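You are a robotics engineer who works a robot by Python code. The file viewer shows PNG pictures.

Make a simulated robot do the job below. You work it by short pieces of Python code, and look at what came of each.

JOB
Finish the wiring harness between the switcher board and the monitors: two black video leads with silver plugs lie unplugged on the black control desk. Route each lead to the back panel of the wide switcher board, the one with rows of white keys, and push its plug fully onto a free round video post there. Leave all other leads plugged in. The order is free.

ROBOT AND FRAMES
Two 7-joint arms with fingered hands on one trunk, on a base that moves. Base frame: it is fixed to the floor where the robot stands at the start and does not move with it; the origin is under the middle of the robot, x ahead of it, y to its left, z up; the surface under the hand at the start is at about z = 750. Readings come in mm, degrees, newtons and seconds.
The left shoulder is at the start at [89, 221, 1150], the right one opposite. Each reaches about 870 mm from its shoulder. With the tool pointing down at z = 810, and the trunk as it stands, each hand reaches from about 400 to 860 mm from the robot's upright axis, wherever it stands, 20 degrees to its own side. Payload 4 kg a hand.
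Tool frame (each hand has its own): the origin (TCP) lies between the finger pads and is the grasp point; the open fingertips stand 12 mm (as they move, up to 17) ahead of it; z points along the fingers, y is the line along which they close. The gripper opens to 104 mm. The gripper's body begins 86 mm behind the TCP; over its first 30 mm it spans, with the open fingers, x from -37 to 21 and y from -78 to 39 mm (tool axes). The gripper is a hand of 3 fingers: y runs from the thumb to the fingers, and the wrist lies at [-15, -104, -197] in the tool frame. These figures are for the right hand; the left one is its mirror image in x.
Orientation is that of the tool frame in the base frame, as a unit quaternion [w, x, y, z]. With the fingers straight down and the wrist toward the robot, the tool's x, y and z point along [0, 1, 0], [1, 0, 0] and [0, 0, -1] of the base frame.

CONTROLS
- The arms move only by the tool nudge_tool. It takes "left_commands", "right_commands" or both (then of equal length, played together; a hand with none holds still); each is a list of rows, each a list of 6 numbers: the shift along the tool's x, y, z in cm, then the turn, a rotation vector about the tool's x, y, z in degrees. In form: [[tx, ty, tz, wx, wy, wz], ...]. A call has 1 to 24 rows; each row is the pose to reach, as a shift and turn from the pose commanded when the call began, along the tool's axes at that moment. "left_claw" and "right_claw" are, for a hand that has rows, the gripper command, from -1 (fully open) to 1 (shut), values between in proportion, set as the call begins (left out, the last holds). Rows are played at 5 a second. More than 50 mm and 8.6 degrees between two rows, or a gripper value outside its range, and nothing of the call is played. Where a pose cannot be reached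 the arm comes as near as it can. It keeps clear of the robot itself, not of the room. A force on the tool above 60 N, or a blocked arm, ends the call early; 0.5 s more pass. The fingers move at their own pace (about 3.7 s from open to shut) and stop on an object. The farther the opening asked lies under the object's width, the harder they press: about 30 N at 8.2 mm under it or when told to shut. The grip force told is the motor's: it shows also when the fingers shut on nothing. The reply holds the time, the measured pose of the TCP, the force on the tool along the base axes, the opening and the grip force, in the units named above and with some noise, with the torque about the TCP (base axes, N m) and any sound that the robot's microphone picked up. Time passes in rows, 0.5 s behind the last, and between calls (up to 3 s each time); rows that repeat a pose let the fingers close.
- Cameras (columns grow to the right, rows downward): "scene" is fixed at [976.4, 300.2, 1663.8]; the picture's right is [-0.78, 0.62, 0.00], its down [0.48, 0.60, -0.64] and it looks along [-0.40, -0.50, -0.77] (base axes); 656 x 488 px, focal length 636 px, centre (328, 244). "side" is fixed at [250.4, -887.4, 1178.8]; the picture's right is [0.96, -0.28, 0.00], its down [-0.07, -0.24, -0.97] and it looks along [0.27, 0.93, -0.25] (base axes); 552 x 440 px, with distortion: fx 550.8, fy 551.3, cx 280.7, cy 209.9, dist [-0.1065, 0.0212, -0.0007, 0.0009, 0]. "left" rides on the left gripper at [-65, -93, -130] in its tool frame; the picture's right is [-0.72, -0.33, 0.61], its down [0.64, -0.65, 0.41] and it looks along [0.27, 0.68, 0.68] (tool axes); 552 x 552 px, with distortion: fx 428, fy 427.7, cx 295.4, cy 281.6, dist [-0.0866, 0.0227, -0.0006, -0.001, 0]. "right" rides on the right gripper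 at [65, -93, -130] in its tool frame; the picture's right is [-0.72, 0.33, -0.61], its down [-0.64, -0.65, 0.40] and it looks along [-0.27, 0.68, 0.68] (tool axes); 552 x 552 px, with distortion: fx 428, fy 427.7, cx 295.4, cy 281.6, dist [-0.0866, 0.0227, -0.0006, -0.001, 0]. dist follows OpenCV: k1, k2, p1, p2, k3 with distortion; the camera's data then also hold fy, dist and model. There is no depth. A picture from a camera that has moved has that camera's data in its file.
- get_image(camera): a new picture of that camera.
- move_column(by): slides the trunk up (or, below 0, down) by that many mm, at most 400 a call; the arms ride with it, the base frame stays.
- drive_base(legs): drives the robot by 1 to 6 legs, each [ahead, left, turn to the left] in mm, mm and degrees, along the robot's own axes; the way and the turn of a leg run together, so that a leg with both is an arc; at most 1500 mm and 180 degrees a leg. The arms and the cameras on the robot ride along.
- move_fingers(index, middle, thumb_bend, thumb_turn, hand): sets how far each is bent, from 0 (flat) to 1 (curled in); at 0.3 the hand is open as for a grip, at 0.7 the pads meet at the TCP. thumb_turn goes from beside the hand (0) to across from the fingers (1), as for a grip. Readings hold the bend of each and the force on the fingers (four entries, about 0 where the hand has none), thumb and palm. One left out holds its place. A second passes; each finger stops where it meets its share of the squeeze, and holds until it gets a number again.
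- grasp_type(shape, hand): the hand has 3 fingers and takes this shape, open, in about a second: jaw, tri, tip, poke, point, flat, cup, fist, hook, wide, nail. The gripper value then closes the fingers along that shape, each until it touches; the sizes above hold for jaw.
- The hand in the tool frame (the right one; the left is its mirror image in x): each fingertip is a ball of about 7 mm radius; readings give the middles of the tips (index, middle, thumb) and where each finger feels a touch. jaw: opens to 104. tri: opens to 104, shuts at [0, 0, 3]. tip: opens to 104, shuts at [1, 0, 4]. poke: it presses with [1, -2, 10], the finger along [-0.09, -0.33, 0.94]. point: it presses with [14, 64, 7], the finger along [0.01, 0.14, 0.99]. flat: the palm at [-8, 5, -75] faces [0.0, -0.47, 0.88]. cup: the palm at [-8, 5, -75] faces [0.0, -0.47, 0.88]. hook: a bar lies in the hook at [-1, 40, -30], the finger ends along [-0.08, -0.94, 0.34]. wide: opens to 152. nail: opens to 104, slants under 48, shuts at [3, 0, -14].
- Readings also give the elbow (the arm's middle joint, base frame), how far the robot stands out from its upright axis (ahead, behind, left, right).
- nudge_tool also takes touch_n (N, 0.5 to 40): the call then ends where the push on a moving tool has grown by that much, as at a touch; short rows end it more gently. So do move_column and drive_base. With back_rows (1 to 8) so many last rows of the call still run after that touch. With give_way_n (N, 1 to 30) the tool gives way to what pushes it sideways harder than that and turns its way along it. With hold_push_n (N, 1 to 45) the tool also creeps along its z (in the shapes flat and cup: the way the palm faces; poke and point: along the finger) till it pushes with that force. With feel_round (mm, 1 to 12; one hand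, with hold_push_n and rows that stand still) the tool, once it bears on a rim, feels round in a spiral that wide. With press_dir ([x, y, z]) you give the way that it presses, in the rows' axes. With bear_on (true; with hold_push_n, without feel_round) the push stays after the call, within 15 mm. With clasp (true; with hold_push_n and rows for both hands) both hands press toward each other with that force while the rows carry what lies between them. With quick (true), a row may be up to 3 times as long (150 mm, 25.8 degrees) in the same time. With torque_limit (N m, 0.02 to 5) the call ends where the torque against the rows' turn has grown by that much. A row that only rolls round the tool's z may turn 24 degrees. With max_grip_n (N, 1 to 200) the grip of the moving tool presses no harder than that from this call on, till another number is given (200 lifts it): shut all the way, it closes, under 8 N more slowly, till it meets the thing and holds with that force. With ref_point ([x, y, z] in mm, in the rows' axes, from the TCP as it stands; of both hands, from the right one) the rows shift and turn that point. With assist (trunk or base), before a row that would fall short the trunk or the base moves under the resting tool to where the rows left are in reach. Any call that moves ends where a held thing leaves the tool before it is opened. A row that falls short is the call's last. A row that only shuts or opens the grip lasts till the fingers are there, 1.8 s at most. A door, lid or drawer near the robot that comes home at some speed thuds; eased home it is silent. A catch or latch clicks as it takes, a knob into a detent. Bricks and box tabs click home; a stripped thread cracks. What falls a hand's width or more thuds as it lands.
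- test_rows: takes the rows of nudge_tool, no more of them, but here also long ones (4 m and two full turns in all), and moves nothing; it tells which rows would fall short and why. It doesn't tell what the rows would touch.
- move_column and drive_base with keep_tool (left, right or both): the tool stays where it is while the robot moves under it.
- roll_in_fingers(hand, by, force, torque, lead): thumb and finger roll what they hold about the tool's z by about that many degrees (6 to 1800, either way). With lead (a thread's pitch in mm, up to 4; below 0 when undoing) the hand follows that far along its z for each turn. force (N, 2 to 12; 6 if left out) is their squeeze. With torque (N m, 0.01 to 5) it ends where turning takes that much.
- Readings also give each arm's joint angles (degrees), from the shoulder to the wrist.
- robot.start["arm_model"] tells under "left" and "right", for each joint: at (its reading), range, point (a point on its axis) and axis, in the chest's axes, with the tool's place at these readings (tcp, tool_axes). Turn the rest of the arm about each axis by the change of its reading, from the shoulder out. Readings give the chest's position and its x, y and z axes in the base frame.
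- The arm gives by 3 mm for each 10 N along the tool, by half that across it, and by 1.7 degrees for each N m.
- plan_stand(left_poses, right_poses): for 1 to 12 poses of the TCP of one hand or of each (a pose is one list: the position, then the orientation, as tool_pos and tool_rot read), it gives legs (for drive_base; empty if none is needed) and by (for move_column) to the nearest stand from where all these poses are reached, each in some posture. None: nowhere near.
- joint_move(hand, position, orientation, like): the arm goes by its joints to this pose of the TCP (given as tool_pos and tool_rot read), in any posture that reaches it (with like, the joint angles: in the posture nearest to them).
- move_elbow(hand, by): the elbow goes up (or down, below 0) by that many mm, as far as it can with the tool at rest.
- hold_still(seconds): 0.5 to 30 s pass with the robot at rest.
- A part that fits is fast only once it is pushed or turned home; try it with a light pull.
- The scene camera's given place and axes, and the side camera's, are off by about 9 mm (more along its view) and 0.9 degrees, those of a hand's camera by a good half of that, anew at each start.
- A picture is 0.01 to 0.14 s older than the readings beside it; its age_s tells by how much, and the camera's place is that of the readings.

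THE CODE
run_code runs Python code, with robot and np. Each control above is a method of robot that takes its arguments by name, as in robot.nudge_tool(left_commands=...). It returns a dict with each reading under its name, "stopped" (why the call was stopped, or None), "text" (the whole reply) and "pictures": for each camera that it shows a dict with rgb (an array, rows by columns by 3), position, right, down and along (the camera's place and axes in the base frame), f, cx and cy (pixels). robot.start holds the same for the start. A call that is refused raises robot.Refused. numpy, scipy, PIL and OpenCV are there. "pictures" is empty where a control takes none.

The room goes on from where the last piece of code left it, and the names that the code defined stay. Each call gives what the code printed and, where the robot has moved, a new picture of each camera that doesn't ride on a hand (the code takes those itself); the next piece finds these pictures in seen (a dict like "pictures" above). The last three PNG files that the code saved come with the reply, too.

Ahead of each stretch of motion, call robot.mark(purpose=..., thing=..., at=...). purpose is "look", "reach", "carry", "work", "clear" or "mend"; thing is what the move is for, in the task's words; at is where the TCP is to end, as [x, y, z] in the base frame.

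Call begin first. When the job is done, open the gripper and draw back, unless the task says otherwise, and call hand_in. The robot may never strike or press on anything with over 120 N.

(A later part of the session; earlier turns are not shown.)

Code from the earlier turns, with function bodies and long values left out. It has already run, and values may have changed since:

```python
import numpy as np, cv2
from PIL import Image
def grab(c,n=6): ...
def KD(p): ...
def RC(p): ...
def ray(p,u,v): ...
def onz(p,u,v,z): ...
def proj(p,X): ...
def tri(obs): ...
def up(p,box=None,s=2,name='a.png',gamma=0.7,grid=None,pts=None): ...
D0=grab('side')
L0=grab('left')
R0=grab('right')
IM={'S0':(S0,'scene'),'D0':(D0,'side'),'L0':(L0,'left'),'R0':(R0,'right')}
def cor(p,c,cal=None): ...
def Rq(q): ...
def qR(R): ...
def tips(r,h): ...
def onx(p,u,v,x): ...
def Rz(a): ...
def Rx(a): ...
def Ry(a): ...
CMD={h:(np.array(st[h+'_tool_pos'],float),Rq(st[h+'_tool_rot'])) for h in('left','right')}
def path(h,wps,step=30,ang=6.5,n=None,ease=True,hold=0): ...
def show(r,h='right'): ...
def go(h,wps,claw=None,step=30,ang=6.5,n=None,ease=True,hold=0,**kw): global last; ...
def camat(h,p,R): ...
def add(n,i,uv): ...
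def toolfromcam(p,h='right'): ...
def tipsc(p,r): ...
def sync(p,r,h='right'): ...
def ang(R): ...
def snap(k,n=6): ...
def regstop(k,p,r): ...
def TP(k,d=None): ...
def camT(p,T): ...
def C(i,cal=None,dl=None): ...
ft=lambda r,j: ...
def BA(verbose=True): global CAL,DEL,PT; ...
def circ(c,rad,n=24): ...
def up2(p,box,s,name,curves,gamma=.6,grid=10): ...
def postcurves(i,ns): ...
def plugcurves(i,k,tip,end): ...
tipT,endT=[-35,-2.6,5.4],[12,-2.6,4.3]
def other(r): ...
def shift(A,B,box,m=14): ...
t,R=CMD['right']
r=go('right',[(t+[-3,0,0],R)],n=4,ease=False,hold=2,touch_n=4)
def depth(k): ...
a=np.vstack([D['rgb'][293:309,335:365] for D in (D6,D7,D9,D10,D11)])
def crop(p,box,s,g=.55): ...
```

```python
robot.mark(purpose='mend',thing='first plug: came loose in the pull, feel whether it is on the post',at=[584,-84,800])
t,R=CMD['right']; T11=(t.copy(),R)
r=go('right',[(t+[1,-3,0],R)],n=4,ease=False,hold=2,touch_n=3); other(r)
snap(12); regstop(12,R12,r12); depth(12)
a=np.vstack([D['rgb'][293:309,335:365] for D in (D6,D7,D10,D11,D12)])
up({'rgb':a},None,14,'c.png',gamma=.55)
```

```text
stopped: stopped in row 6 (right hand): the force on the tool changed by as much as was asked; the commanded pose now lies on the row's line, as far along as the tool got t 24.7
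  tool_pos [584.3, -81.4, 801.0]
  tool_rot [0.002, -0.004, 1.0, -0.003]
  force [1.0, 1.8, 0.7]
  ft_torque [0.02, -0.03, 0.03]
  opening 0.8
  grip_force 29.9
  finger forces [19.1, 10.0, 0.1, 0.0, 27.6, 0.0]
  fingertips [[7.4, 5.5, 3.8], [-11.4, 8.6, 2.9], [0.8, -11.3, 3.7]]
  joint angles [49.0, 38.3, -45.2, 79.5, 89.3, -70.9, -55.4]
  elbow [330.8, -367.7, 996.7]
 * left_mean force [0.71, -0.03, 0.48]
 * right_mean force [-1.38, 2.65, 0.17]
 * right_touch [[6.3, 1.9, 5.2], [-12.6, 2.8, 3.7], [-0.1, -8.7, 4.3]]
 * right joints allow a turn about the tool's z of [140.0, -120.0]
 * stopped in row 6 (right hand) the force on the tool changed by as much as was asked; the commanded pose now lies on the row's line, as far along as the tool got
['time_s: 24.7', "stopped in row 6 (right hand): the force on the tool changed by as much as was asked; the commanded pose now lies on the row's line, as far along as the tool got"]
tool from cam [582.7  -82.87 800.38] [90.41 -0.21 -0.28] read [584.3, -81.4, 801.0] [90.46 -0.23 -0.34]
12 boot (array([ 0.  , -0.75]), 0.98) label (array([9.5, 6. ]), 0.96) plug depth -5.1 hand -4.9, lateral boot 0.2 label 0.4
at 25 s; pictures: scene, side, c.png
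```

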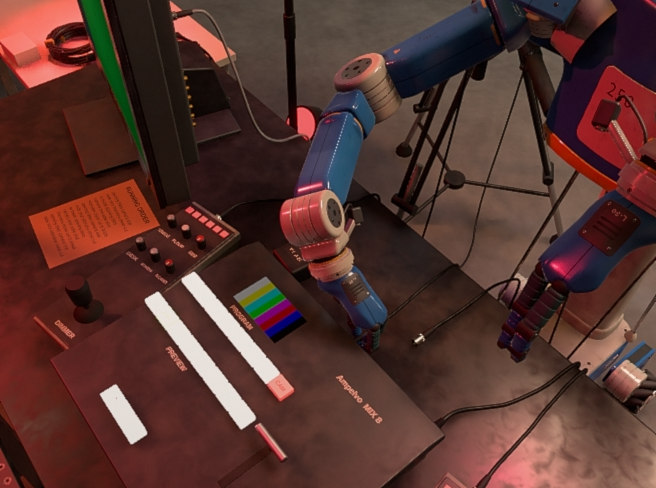

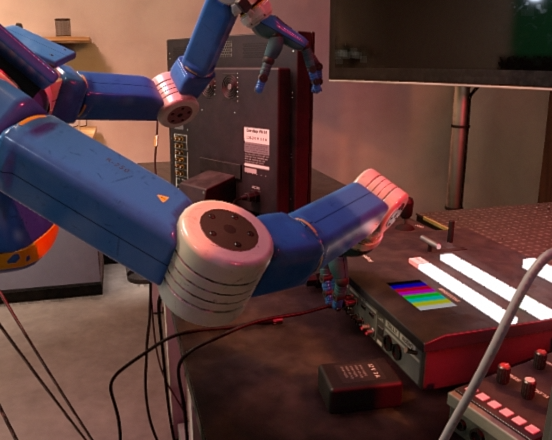

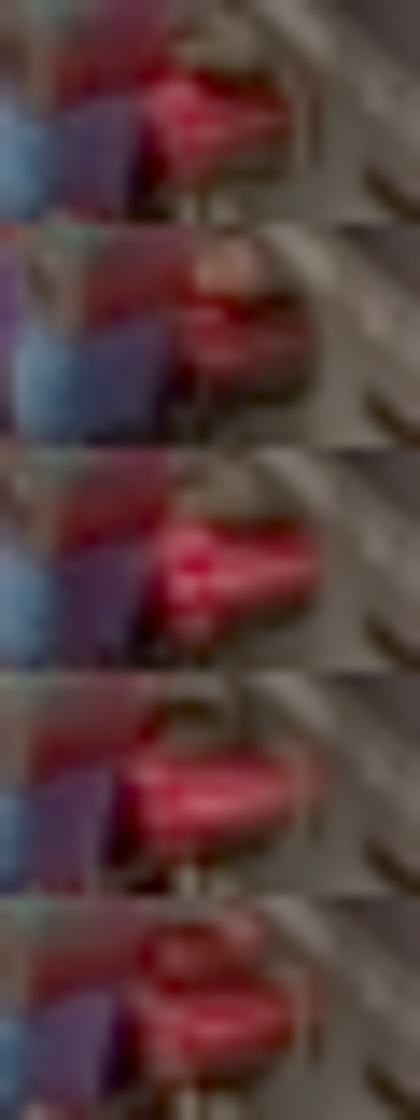

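```python
robot.mark(purpose='mend',thing='first plug: draw clear to press it home again',at=[572,-81,800])
CMD['right']=(T11[0]+[.5,-1.5,0],T11[1])
r=go('right',[(T11[0]+[-3,0,0],T11[1]),(T11[0]+[-11,0,0],T11[1])],n=4,ease=False); other(r)
snap(13); regstop(13,R13,r13)
up(R13,(200,300,420,552),4.5,'a.png',gamma=.6,grid=20)
up2(D13,(315,280,375,320),18,'b.png',plugcurves('D13',13,tipT,endT)+postcurves('D13',['u8']))
a=np.hstack([D['rgb'][290:400,235:335] for D in (R5,R6,R13)])
up({'rgb':a},None,5,'c.png',gamma=.55)
```

```text
stopped: None t 25.8
  tool_pos [571.6, -81.3, 801.3]
  tool_rot [0.002, -0.003, 1.0, -0.003]
  force [0.2, -1.1, 0.3]
  ft_torque [0.0, 0.02, 0.0]
  opening 0.5
  grip_force 29.9
  finger forces [18.6, 8.8, 0.0, 0.0, 27.1, 0.0]
  fingertips [[7.4, 5.5, 4.3], [-10.8, 6.6, 4.0], [1.6, -11.8, 3.3]]
  joint angles [47.8, 39.3, -45.2, 82.7, 88.6, -70.5, -53.4]
  elbow [325.5, -377.7, 991.8]
 * right_touch [[6.9, 2.1, 5.1], [-10.9, 2.9, 5.4], [0.6, -8.2, 3.9]]
 * right joints allow a turn about the tool's z of [140.0, -120.0]
['time_s: 25.8']
tool from cam [570.47 -83.25 799.72] [90.34 -0.1  -0.37] read [571.6, -81.3, 801.3] [90.34 -0.23 -0.34]
at 26 s; pictures: scene, side, a.png, b.png, c.png
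```

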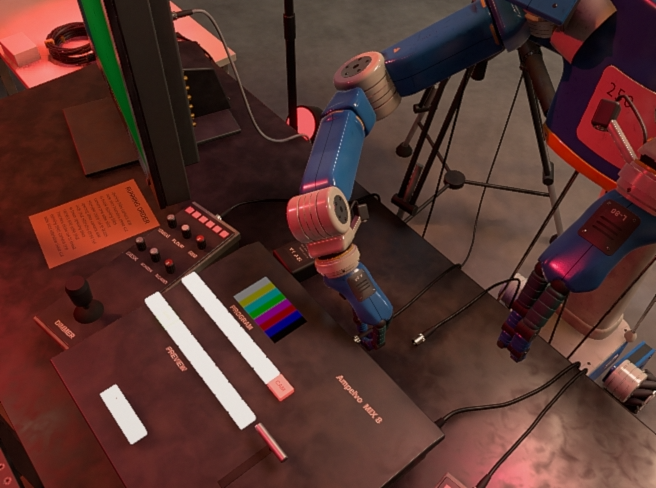

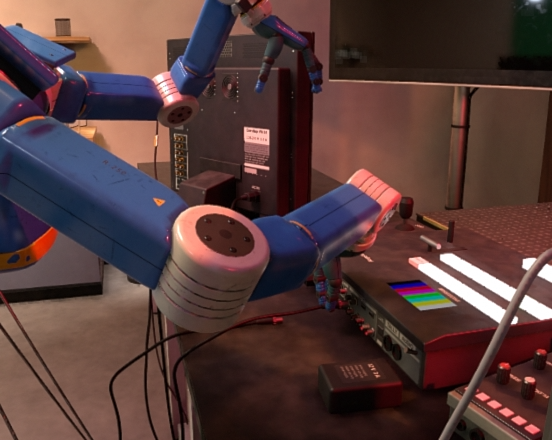

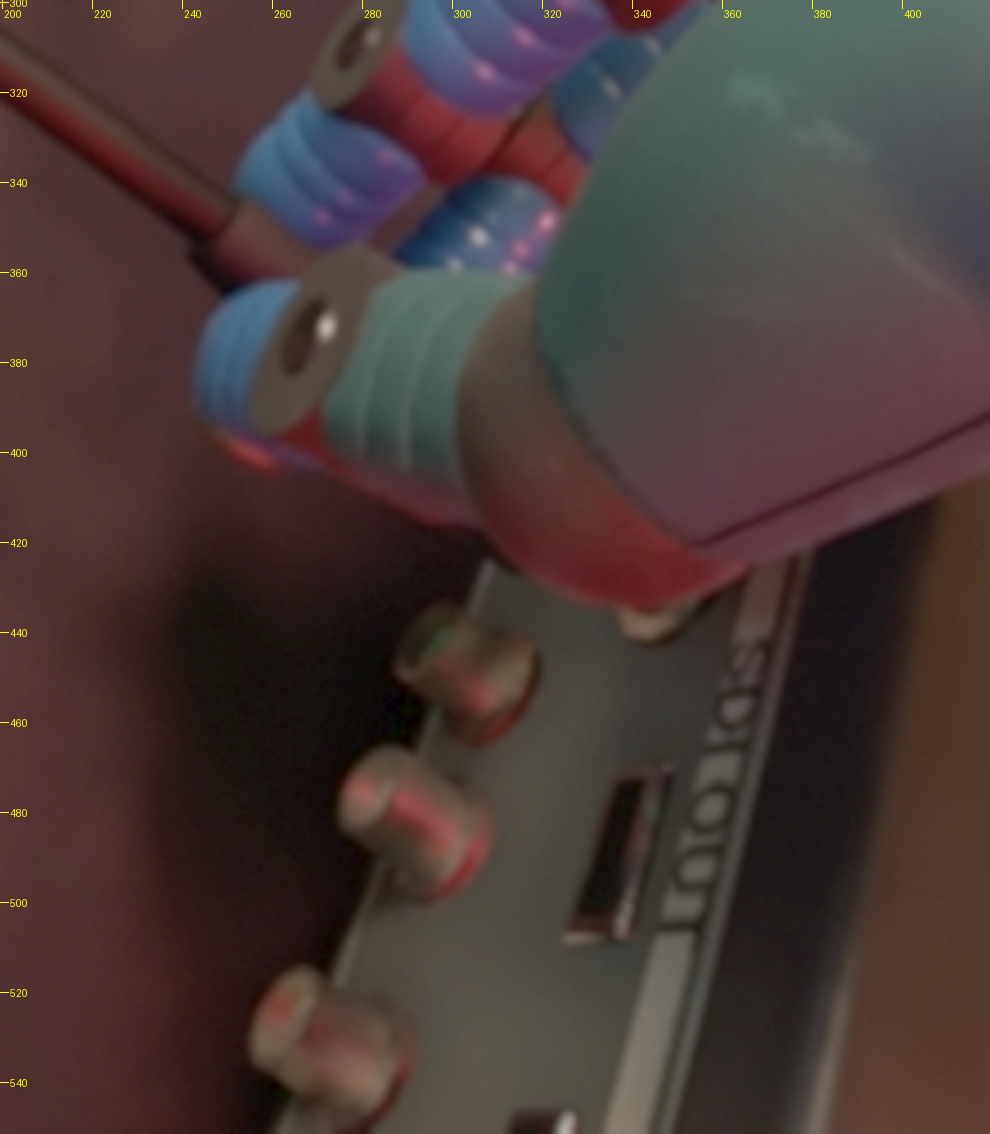

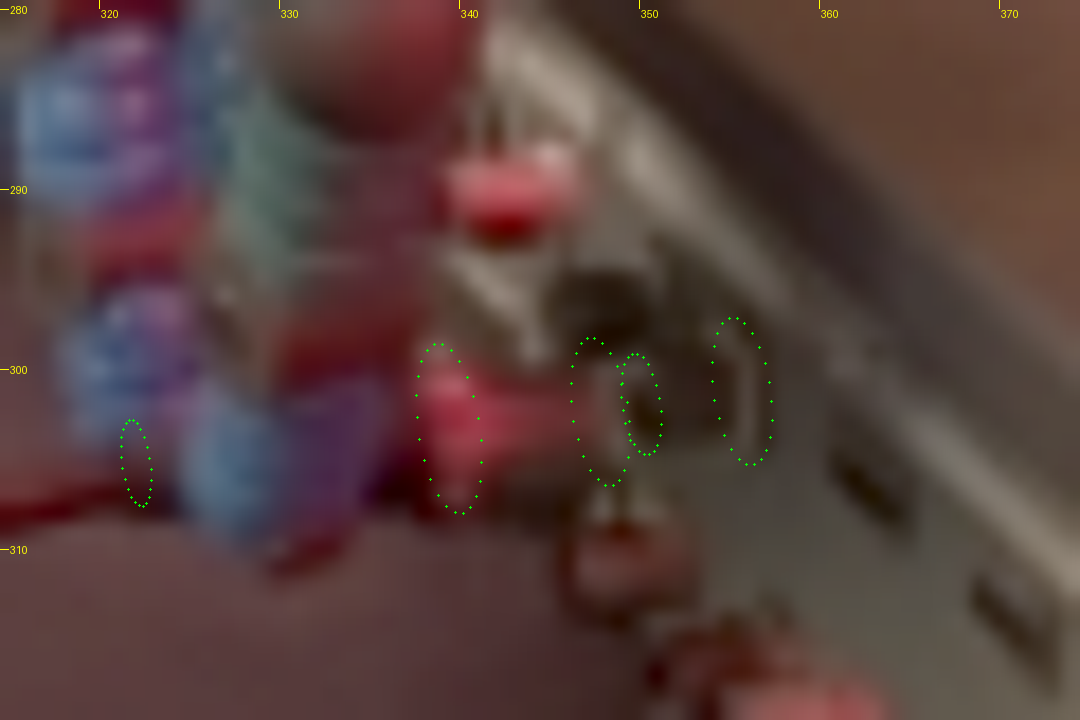

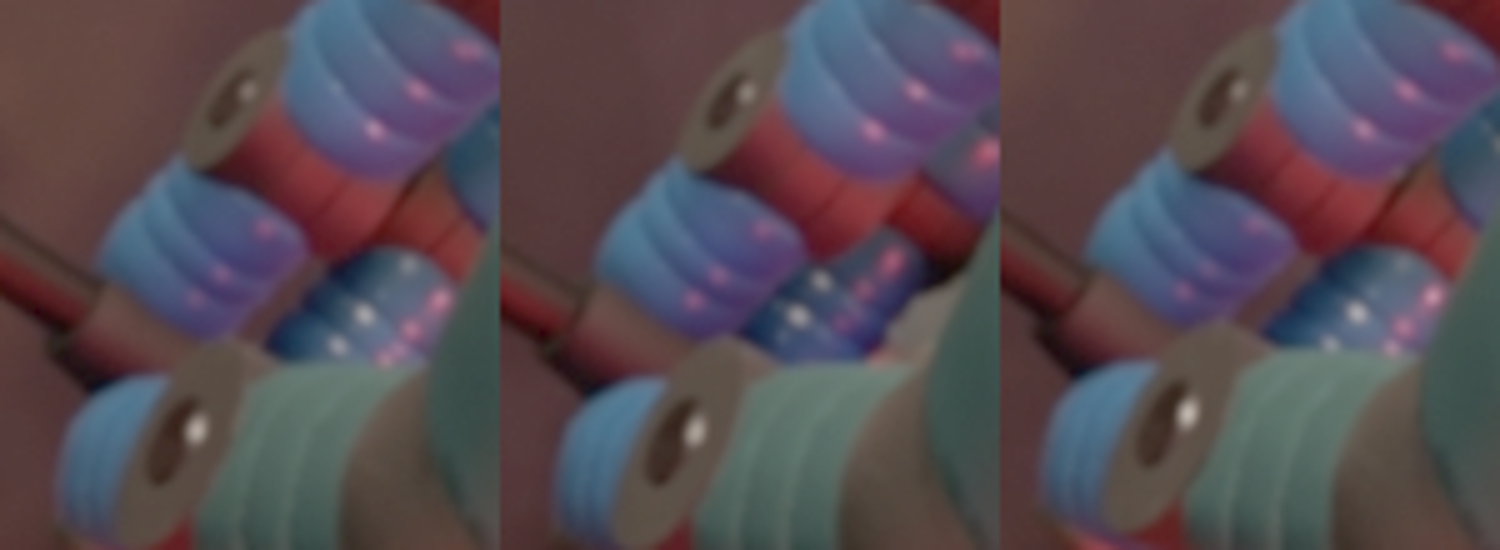

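```python
Image.fromarray(np.vstack([np.hstack([crop(S5,(348,322,378,350),18,.7),crop(S13,(340,326,370,354),18,.7)]),np.hstack([crop(D5,(320,292,350,316),18,.5),crop(D13,(328,291,358,315),18,.5)])])).save('a.png')
up(R13,(310,430,380,520),11,'b.png',gamma=.55,grid=5)
print('scene collar',shift(S5,S13,(360,330,368,339),12),'scene fingers',shift(S5,S13,(372,315,398,346),12))
print('side collar',shift(D5,D13,(328,299,336,310),12),'side fingers',shift(D5,D13,(306,275,330,312),12))
print('boot',shift(R5,R13,(238,340,258,360),8))
for i in ('S5','D5'):
    X=np.array([577,-83.3,795.]); print(i,[ (proj(C(i),X+e)-proj(C(i),X))[0] for e in np.eye(3)])
```

```text
scene collar (array([-7.25,  3.75]), 0.81) scene fingers (array([-7.5,  4.5]), 0.85)
side collar (array([ 7.75, -1.  ]), 0.85) side fingers (array([ 8.25, -1.  ]), 0.88)
boot (array([-2.25, -2.5 ]), 0.98)
S5 [array([-0.47,  0.33]), array([0.41, 0.42]), array([ 0.04, -0.34])]
D5 [array([ 0.55, -0.07]), array([-0.22, -0.23]), array([ 0.02, -0.54])]
at 26 s; pictures: a.png, b.png
```

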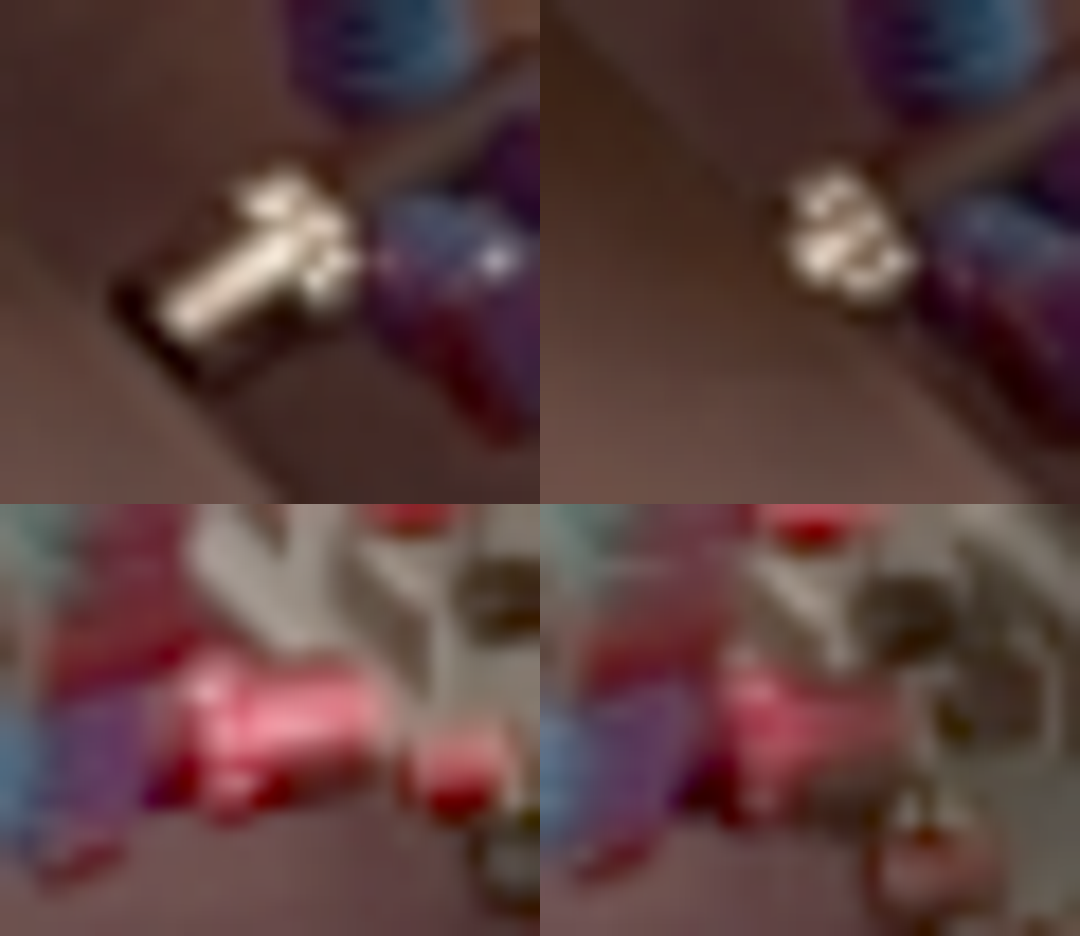

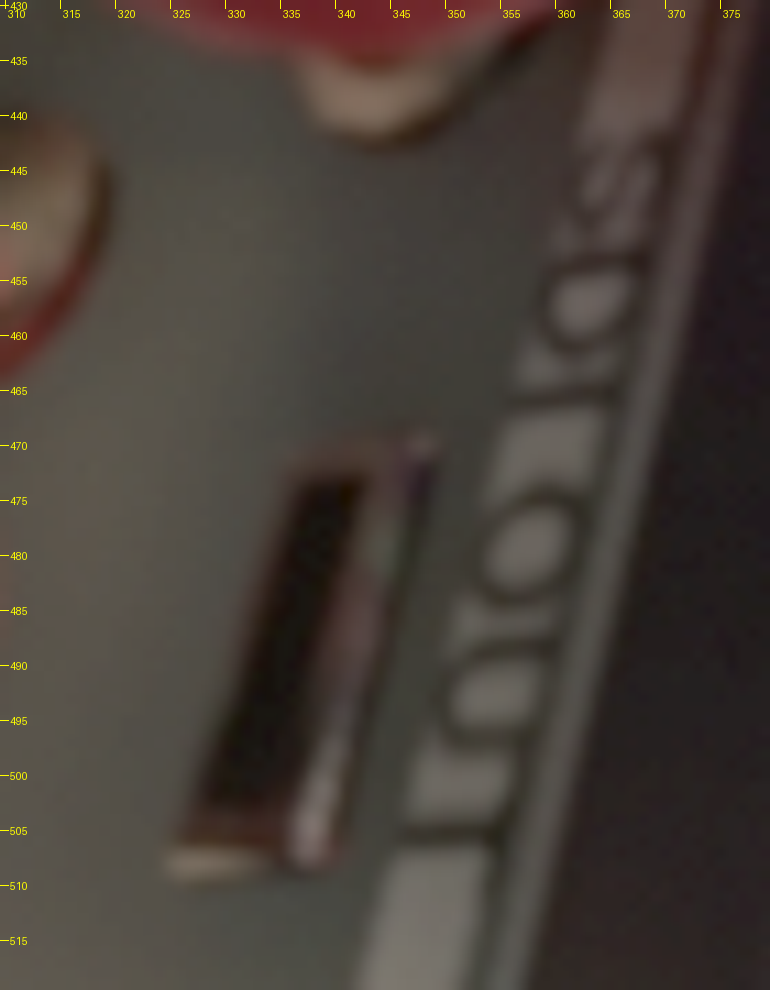

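```python
robot.mark(purpose='work',thing='first plug: press home on the video post',at=[590,-81,800])
t,R=CMD['right']; print(t)
Lp=t+[0,1.1,0.2]
r=go('right',[(Lp+[3,0,0],R),(Lp+[17,0,0],R)],n=6,ease=False,touch_n=7); other(r)
snap(14); regstop(14,R14,r14); depth(14)
```

```text
[571.93 -81.29 800.04]
stopped: None t 27.5
  tool_pos [586.6, -81.5, 801.1]
  tool_rot [0.001, -0.004, 1.0, -0.004]
  force [-3.0, -0.1, -0.8]
  ft_torque [-0.01, -0.01, 0.01]
  opening 0.6
  grip_force 30.3
  finger forces [17.8, 10.1, 0.1, 0.0, 27.7, 0.0]
  fingertips [[7.4, 5.5, 4.3], [-10.8, 6.6, 4.0], [1.6, -11.8, 3.3]]
  joint angles [49.6, 37.5, -45.1, 77.9, 89.3, -71.2, -56.0]
  elbow [331.3, -365.2, 994.8]
 * right_touch [[7.8, 1.6, 5.1], [-10.8, 2.9, 3.5], [1.6, -8.1, 4.7]]
 * right joints allow a turn about the tool's z of [140.0, -110.0]
['time_s: 27.5']
tool from cam [586.45 -80.98 798.92] [90.44 -0.03 -0.25] read [586.6, -81.5, 801.1] [90.46 -0.12 -0.46]
14 boot (array([-1.75, -3.75]), 0.97) label (array([2.25, 3.25]), 0.99) plug depth -3.3 hand -1.7, lateral boot 0.8 label -0.5
at 28 s; pictures: scene, side
```

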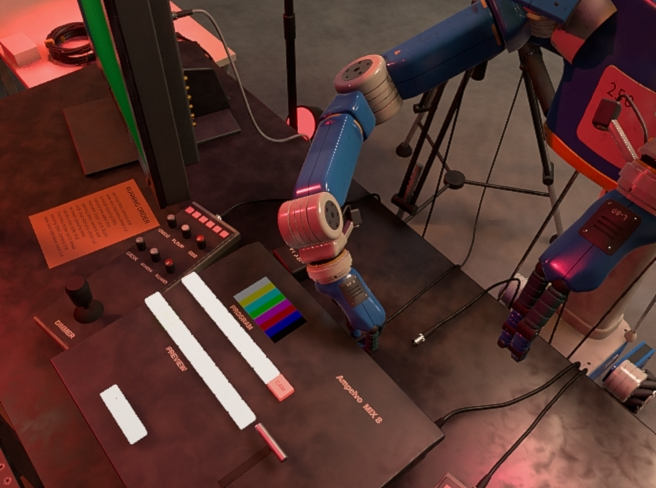

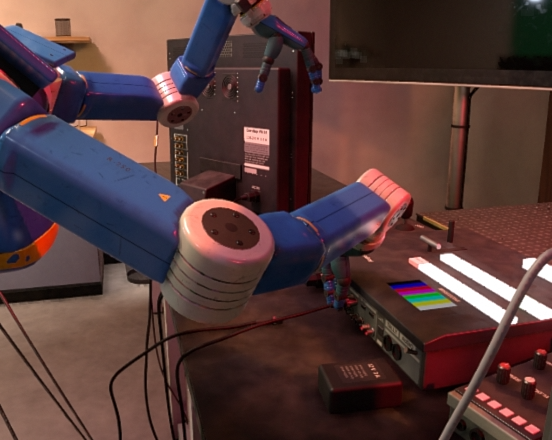

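```python
a=np.vstack([np.hstack([D['rgb'][240:400,235:375] for D in (R5,R6,R7)]),np.hstack([D['rgb'][240:400,235:375] for D in (R11,R12,R14)])])
up({'rgb':a},None,3.5,'c.png',gamma=.55)
a=np.vstack([D['rgb'][293:309,335:365] for D in (D6,D7,D9,D10,D14)])
up({'rgb':a},None,14,'a.png',gamma=.55)
Image.fromarray(np.hstack([crop(D,(335,300,395,360),7,.6) for D in (S6,S9,S14)])).save('b.png')
```

```text
at 28 s; pictures: c.png, a.png, b.png
```

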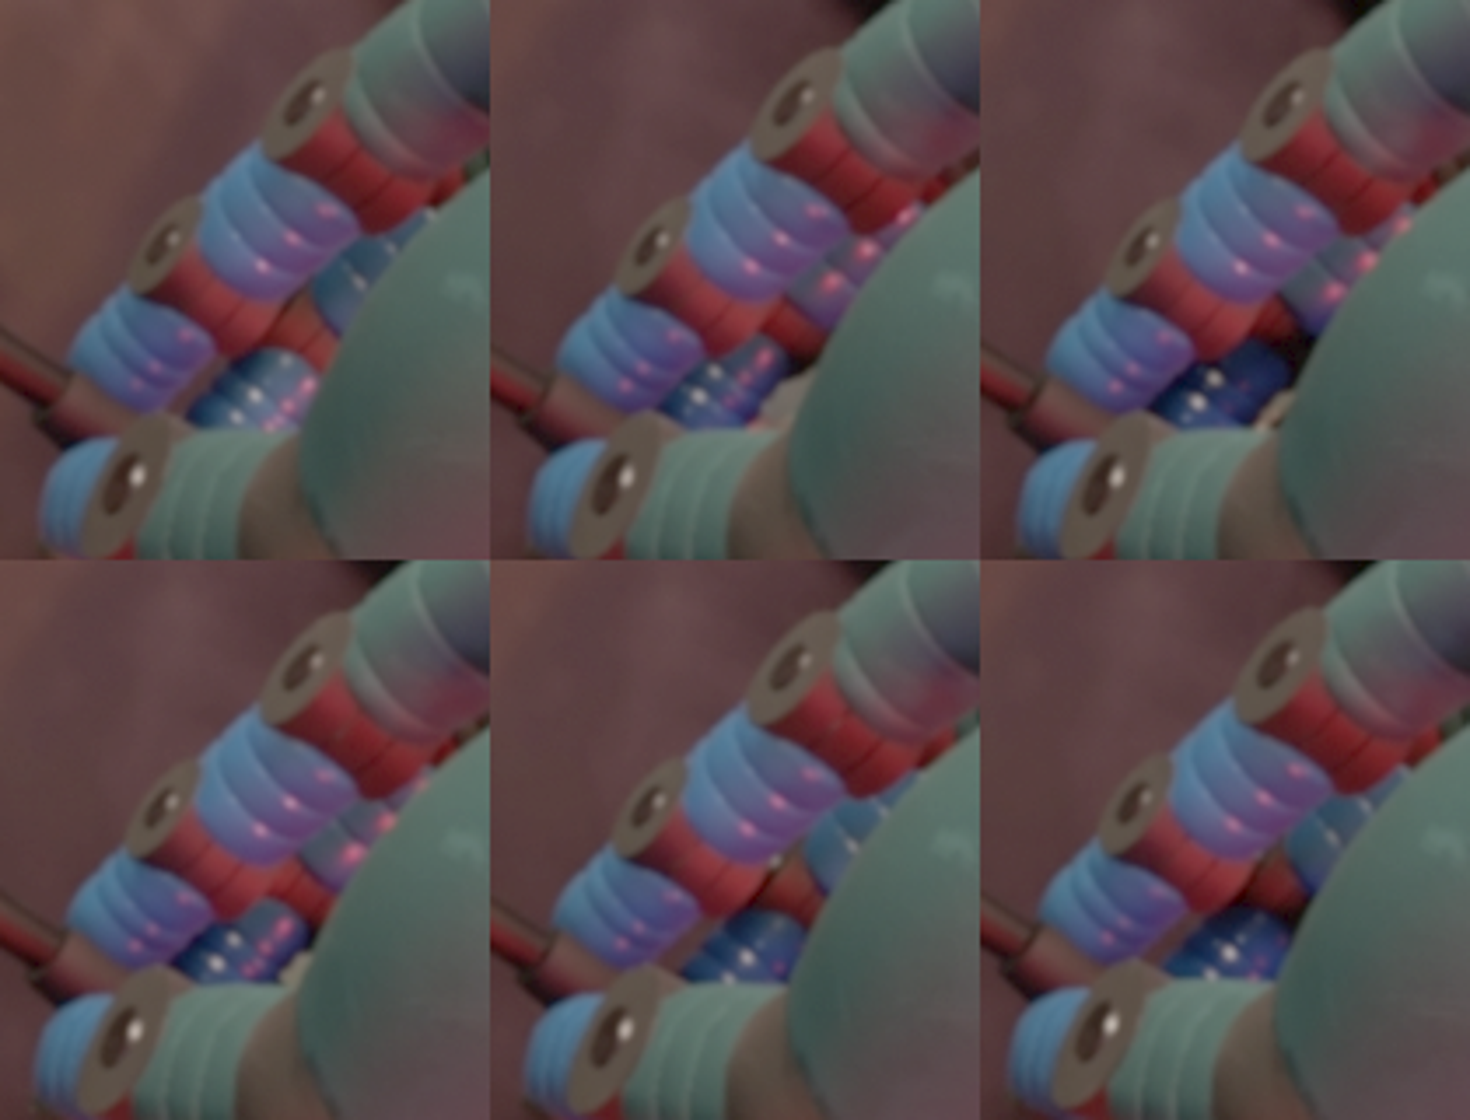

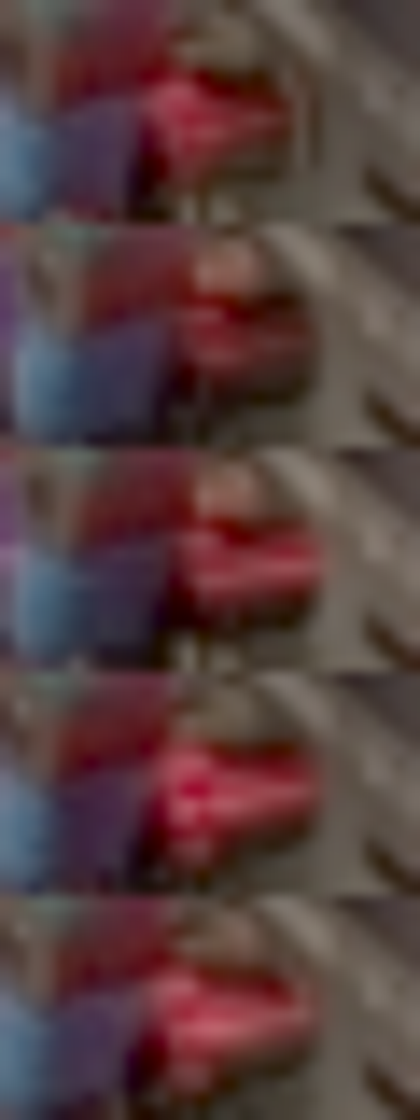

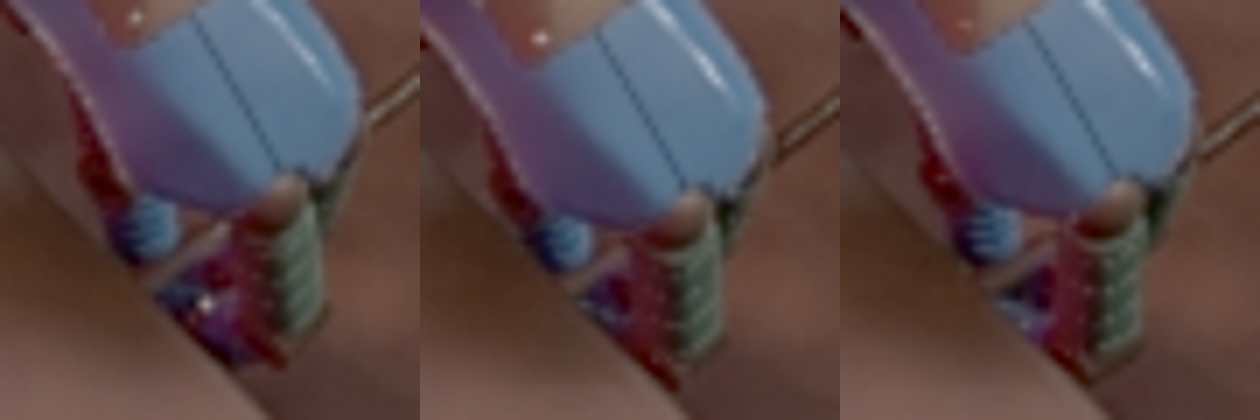

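```python
Image.fromarray(np.vstack([crop(D,(90,285,370,440),4,.55) for D in (D5,D14)])).save('a.png')
Image.fromarray(np.vstack([crop(D,(340,200,560,360),4,.6) for D in (S5,S14)])).save('b.png')
```

```text
at 28 s; pictures: a.png, b.png
```

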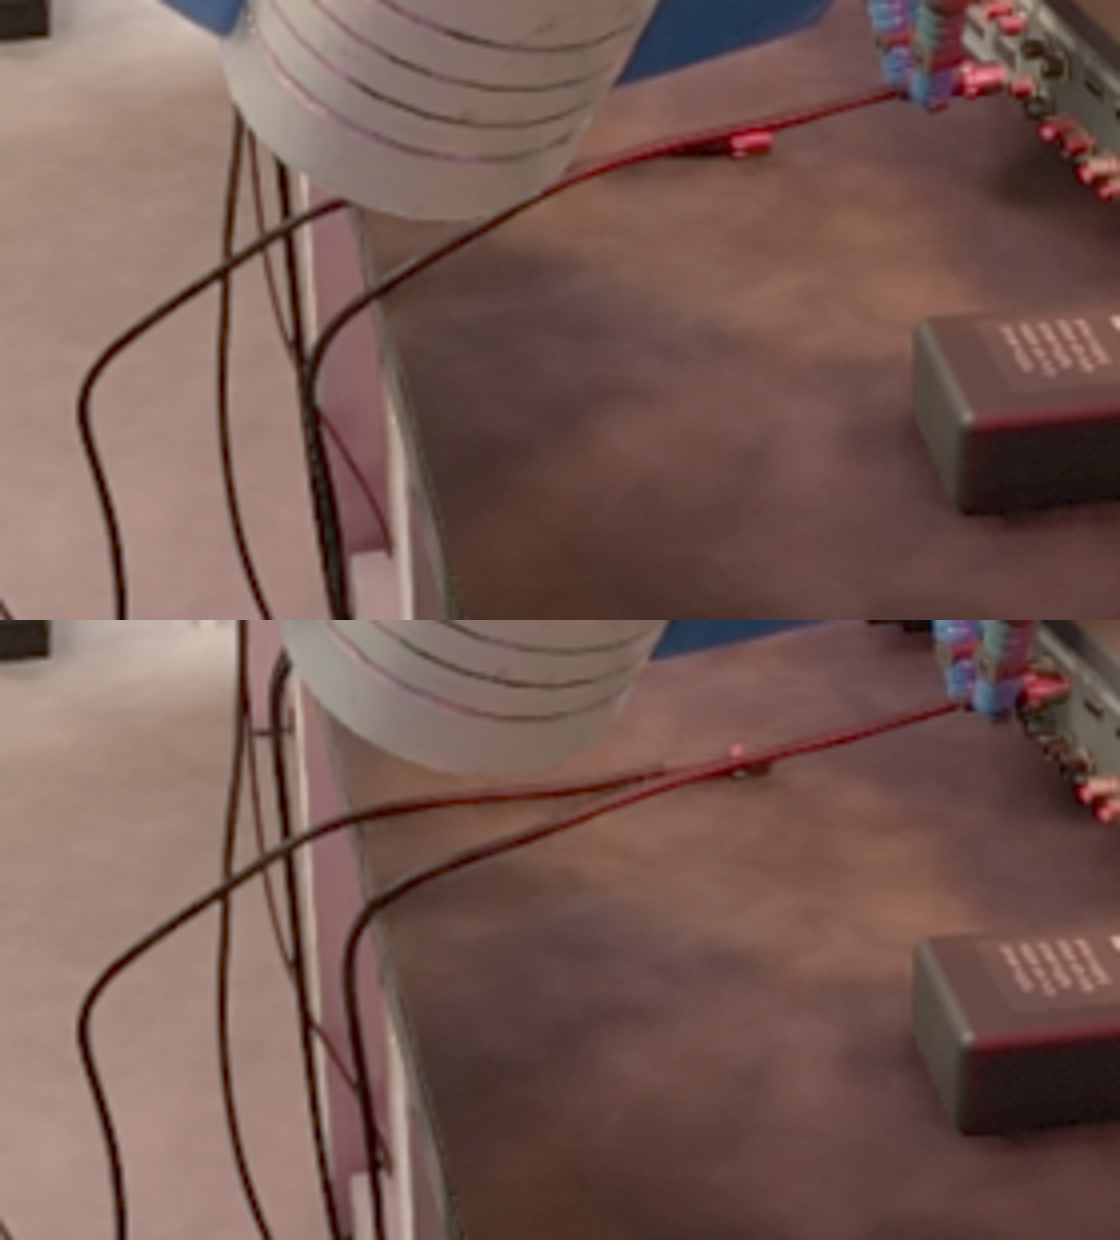

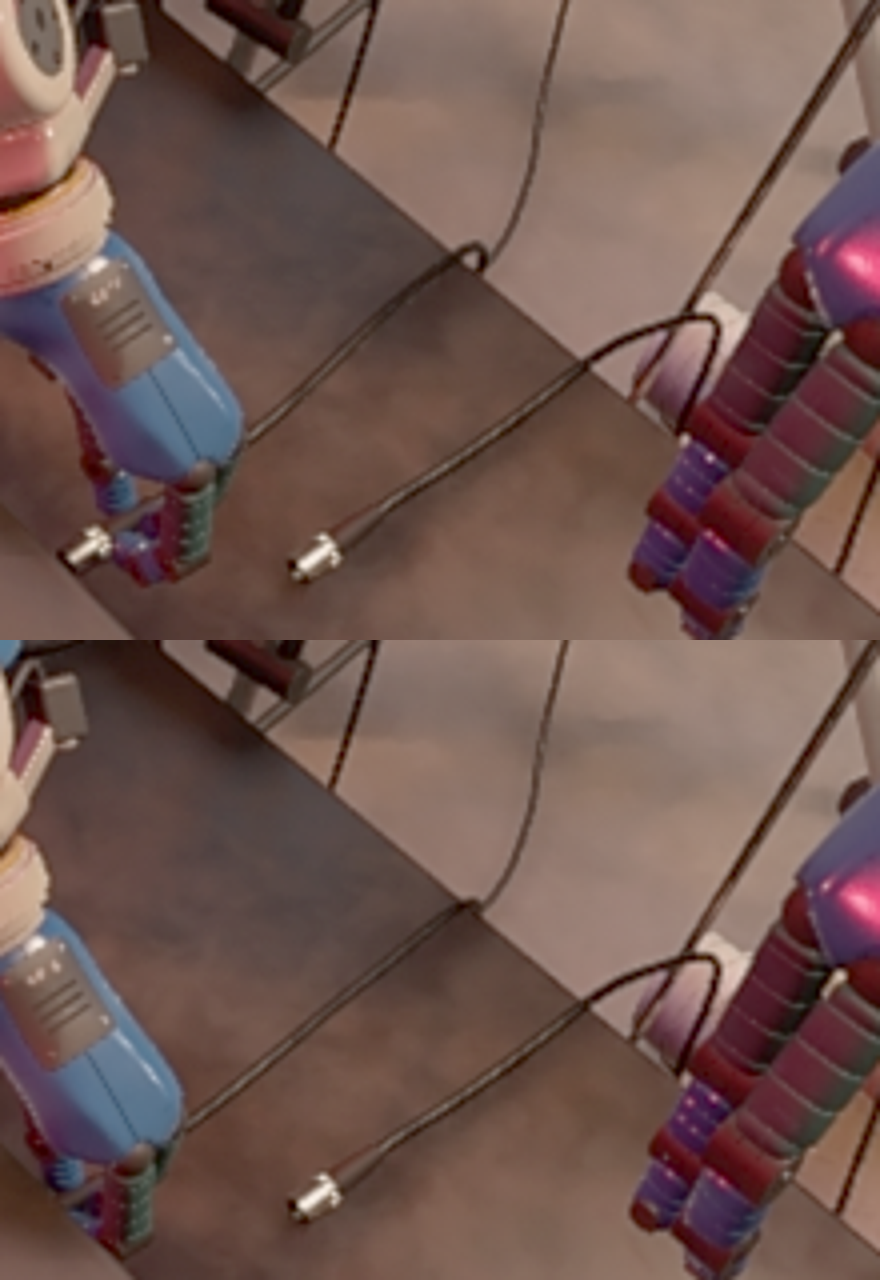

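```python
Image.fromarray(np.hstack([crop(D,(165,340,200,440),6,.5) for D in (D13,D11,D10,D6,D14,D7,D9)])).save('a.png')
for k in (11,10,6,14,8,9): print(k,shift(D7,IM['D%d'%k][0],(172,352,190,380),5))
print(onz(C('D14'),184,357,752),onz(C('S14'),457,266,752), onz(C('D0'),178,334,752),onz(C('S0'),487,290,752), onz(C('D0'),185,364,752),onz(C('S0'),446,256,752))
for uv in((185,439),(181,410),(177,375)):
    o,d=ray(C('D14'),*uv);print(o+d*(-135-o[1])/d[1])
for uv in((128,439),(121,408)):
    o,d=ray(C('D0'),*uv);print(o+d*(-135-o[1])/d[1])
for uv in((120,439),(110,385)):
    o,d=ray(C('D0'),*uv);print(o+d*(-45-o[1])/d[1])
```

```text
11 (array([ 0.75, -1.  ]), 0.98)
10 (array([ 1.25, -1.5 ]), 0.96)
6 (array([-0.5 ,  0.75]), 0.98)
14 (array([-0.75, -0.25]), 0.98)
8 (array([0., 0.]), 1.0)
9 (array([0., 0.]), 0.99)
[ 322.26 -115.17  752.  ] [ 324.84 -106.88  752.  ] [321.83 -35.84 752.  ] [322.56 -36.07 752.  ] [ 321.16 -136.59  752.  ] [ 323.65 -135.94  752.  ]
[ 313.83 -135.    617.06]
[ 310.73 -135.    671.68]
[ 308.27 -135.    734.18]
[ 226.65 -135.    633.76]
[ 221.33 -135.    690.72]
[210.27 -45.   570.18]
[203.98 -45.   678.3 ]
at 28 s; pictures: a.png
```

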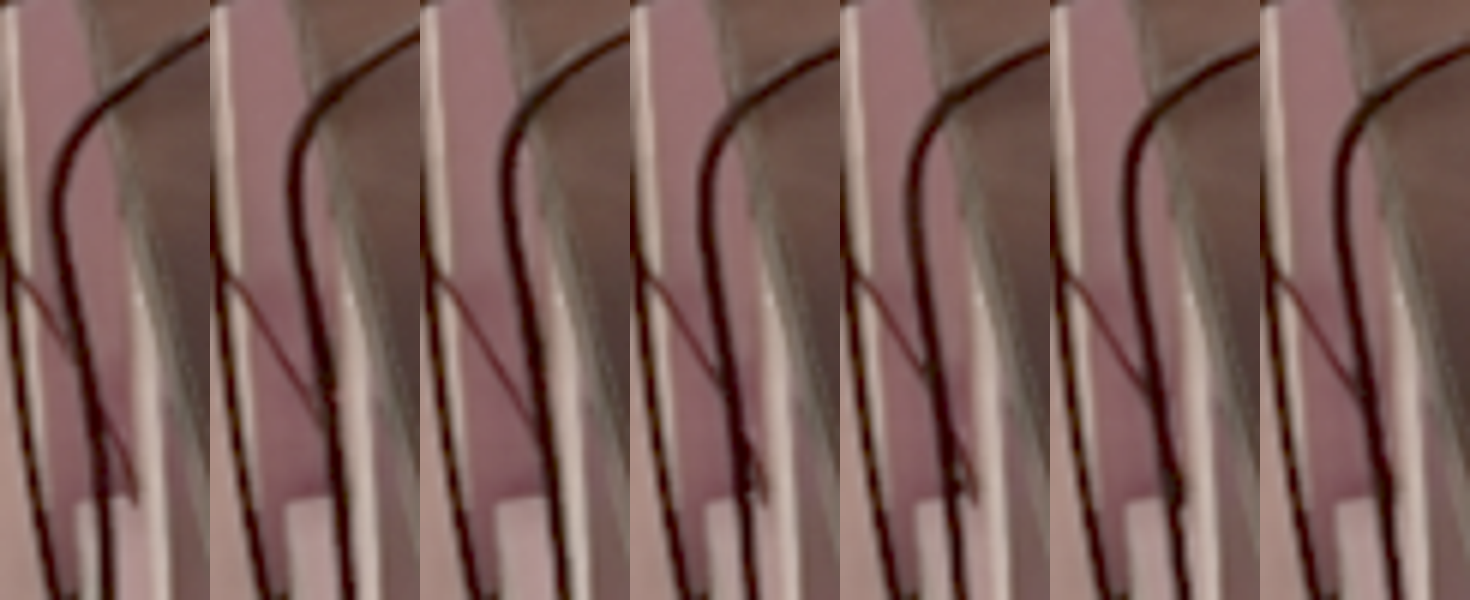

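```python
t,R=CMD['right']; T14=(t.copy(),R)
r=go('right',[(t+[3,0,0],R),(t+[17,-1.6,0.2],R)],n=9,ease=False,touch_n=21); other(r)
snap(15); regstop(15,R15,r15); depth(15)
a=np.vstack([D['rgb'][293:309,335:365] for D in (D6,D7,D9,D14,D15)])
up({'rgb':a},None,14,'a.png',gamma=.55)
up(R15,(200,260,420,552),4,'b.png',gamma=.6,grid=20)
```

```text
stopped: stopped in row 9 (right hand): the force on the tool changed by as much as was asked; the commanded pose now lies on the row's line, as far along as the tool got t 30.1
  tool_pos [591.9, -80.5, 801.4]
  tool_rot [-0.004, -0.007, 1.0, -0.004]
  force [-6.7, -0.4, -0.1]
  ft_torque [0.0, 0.05, 0.06]
  opening 0.9
  grip_force 29.8
  finger forces [18.6, 9.5, 0.1, 0.0, 27.7, 0.0]
  fingertips [[7.4, 5.5, 4.3], [-10.7, 7.0, 5.2], [3.9, -12.8, 2.3]]
  joint angles [50.5, 36.3, -45.0, 75.2, 89.8, -72.3, -57.4]
  elbow [337.9, -354.9, 999.3]
 * right_touch [[6.5, 0.9, 4.3], [-10.2, 2.8, 5.5], [3.4, -7.7, 4.1]]
 * right joints allow a turn about the tool's z of [220.0, -80.0]
 * stopped in row 9 (right hand) the force on the tool changed by as much as was asked; the commanded pose now lies on the row's line, as far along as the tool got
['time_s: 30.1', "stopped in row 9 (right hand): the force on the tool changed by as much as was asked; the commanded pose now lies on the row's line, as far along as the tool got"]
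tool from cam [590.66 -80.7  800.64] [90.88  0.48 -0.39] read [591.9, -80.5, 801.4] [90.8   0.46 -0.46]
15 boot (array([-5.5 , -6.25]), 0.94) label (array([-7.75, -1.75]), 0.96) plug depth -0.4 hand 3.2, lateral boot 0.7 label -1.4
at 30 s; pictures: scene, side, a.png, b.png
```

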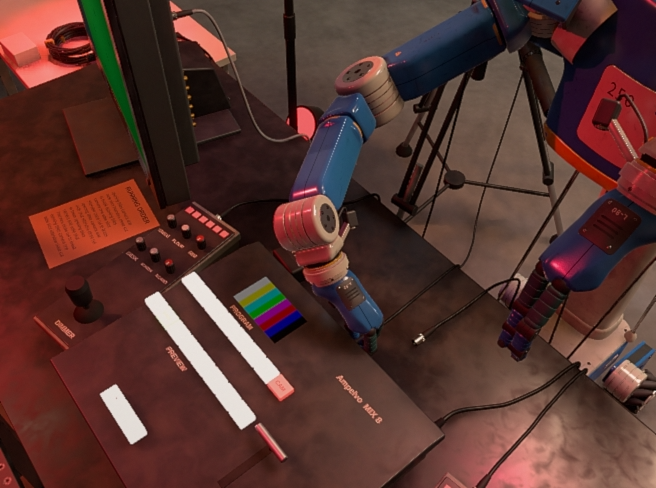

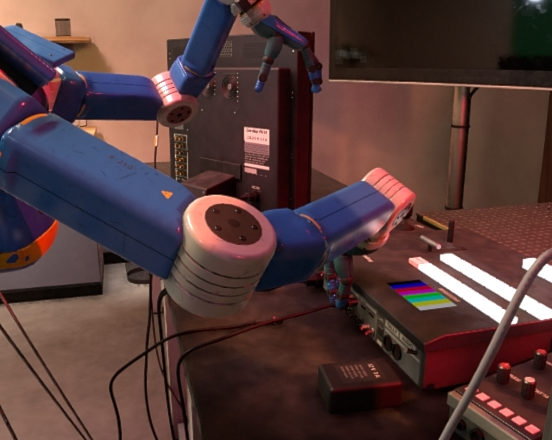

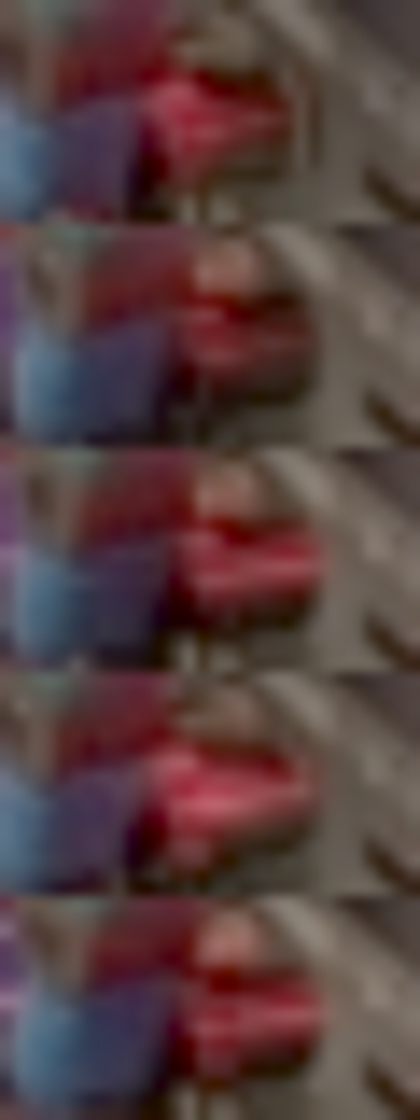

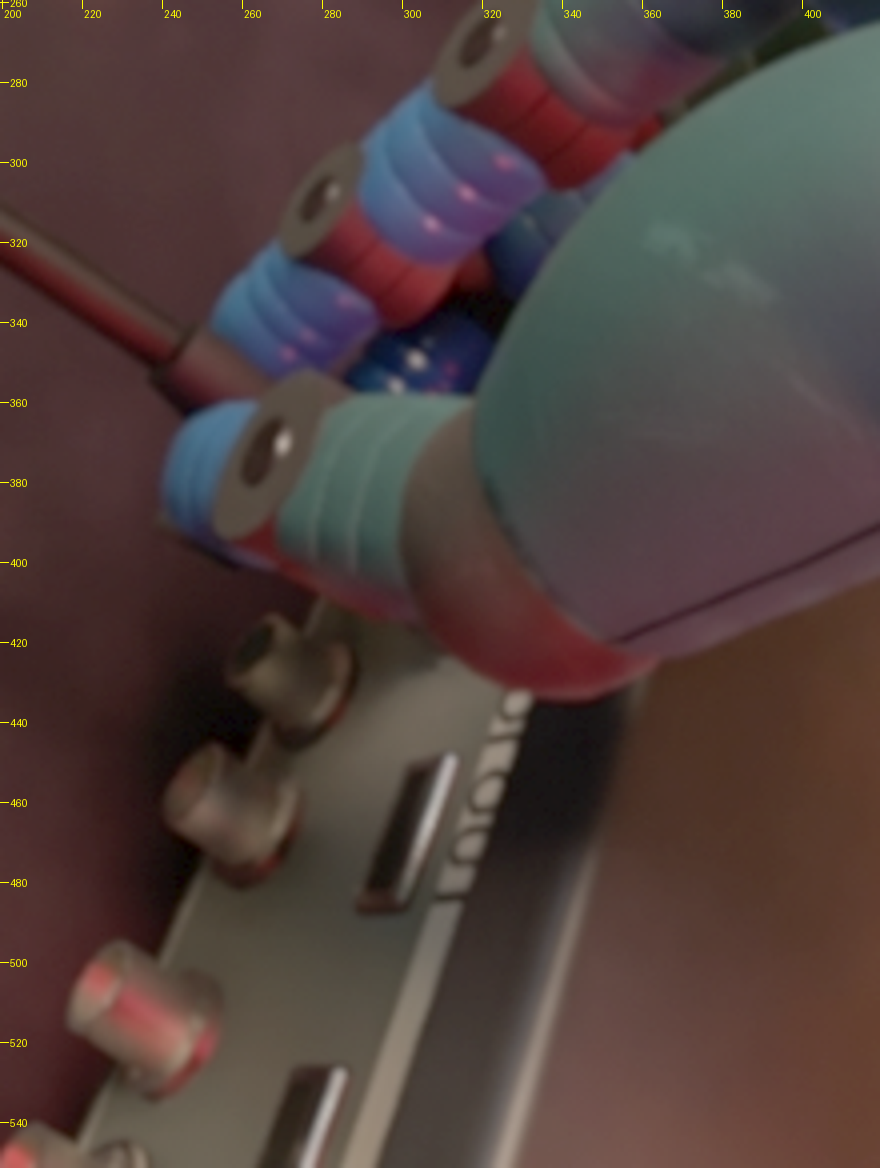

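```python
robot.mark(purpose='work',thing='first plug: light pull to check that it holds',at=[586,-81,801])
t,R=CMD['right']; T15=(t.copy(),R)
r=go('right',[(t+[-5,0,0],R)],n=5,ease=False,hold=2,touch_n=10); other(r)
snap(16); regstop(16,R16,r16); depth(16)
a=np.vstack([D['rgb'][293:309,335:365] for D in (D6,D10,D14,D15,D16)])
up({'rgb':a},None,14,'a.png',gamma=.55)
```

```text
stopped: None t 31.6
  tool_pos [589.8, -79.8, 801.0]
  tool_rot [0.002, -0.003, 1.0, -0.004]
  force [-2.3, 0.5, -0.3]
  ft_torque [0.02, 0.0, 0.03]
  opening 0.9
  grip_force 29.7
  finger forces [17.1, 9.6, 0.0, 0.1, 27.3, 0.1]
  fingertips [[7.4, 5.5, 4.3], [-10.7, 7.0, 5.2], [3.9, -12.8, 2.3]]
  joint angles [49.8, 37.1, -44.8, 77.1, 89.2, -71.4, -56.5]
  elbow [336.6, -361.4, 994.9]
 * left_mean force [-0.04, 0.4, 0.17]
 * right_mean force [-2.52, -0.14, 0.16]
 * right_touch [[6.4, 1.2, 6.7], [-9.5, 2.8, 5.0], [2.3, -7.4, 3.7]]
 * right joints allow a turn about the tool's z of [140.0, -110.0]
['time_s: 31.6']
tool from cam [589.74 -81.37 799.48] [90.45 -0.21 -0.34] read [589.8, -79.8, 801.0] [90.34 -0.23 -0.46]
16 boot (array([-4.75, -4.75]), 0.95) label (array([-4.75, -1.5 ]), 0.99) plug depth -0.9 hand 2.1, lateral boot 0.4 label -0.7
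at 32 s; pictures: scene, side, a.png
```

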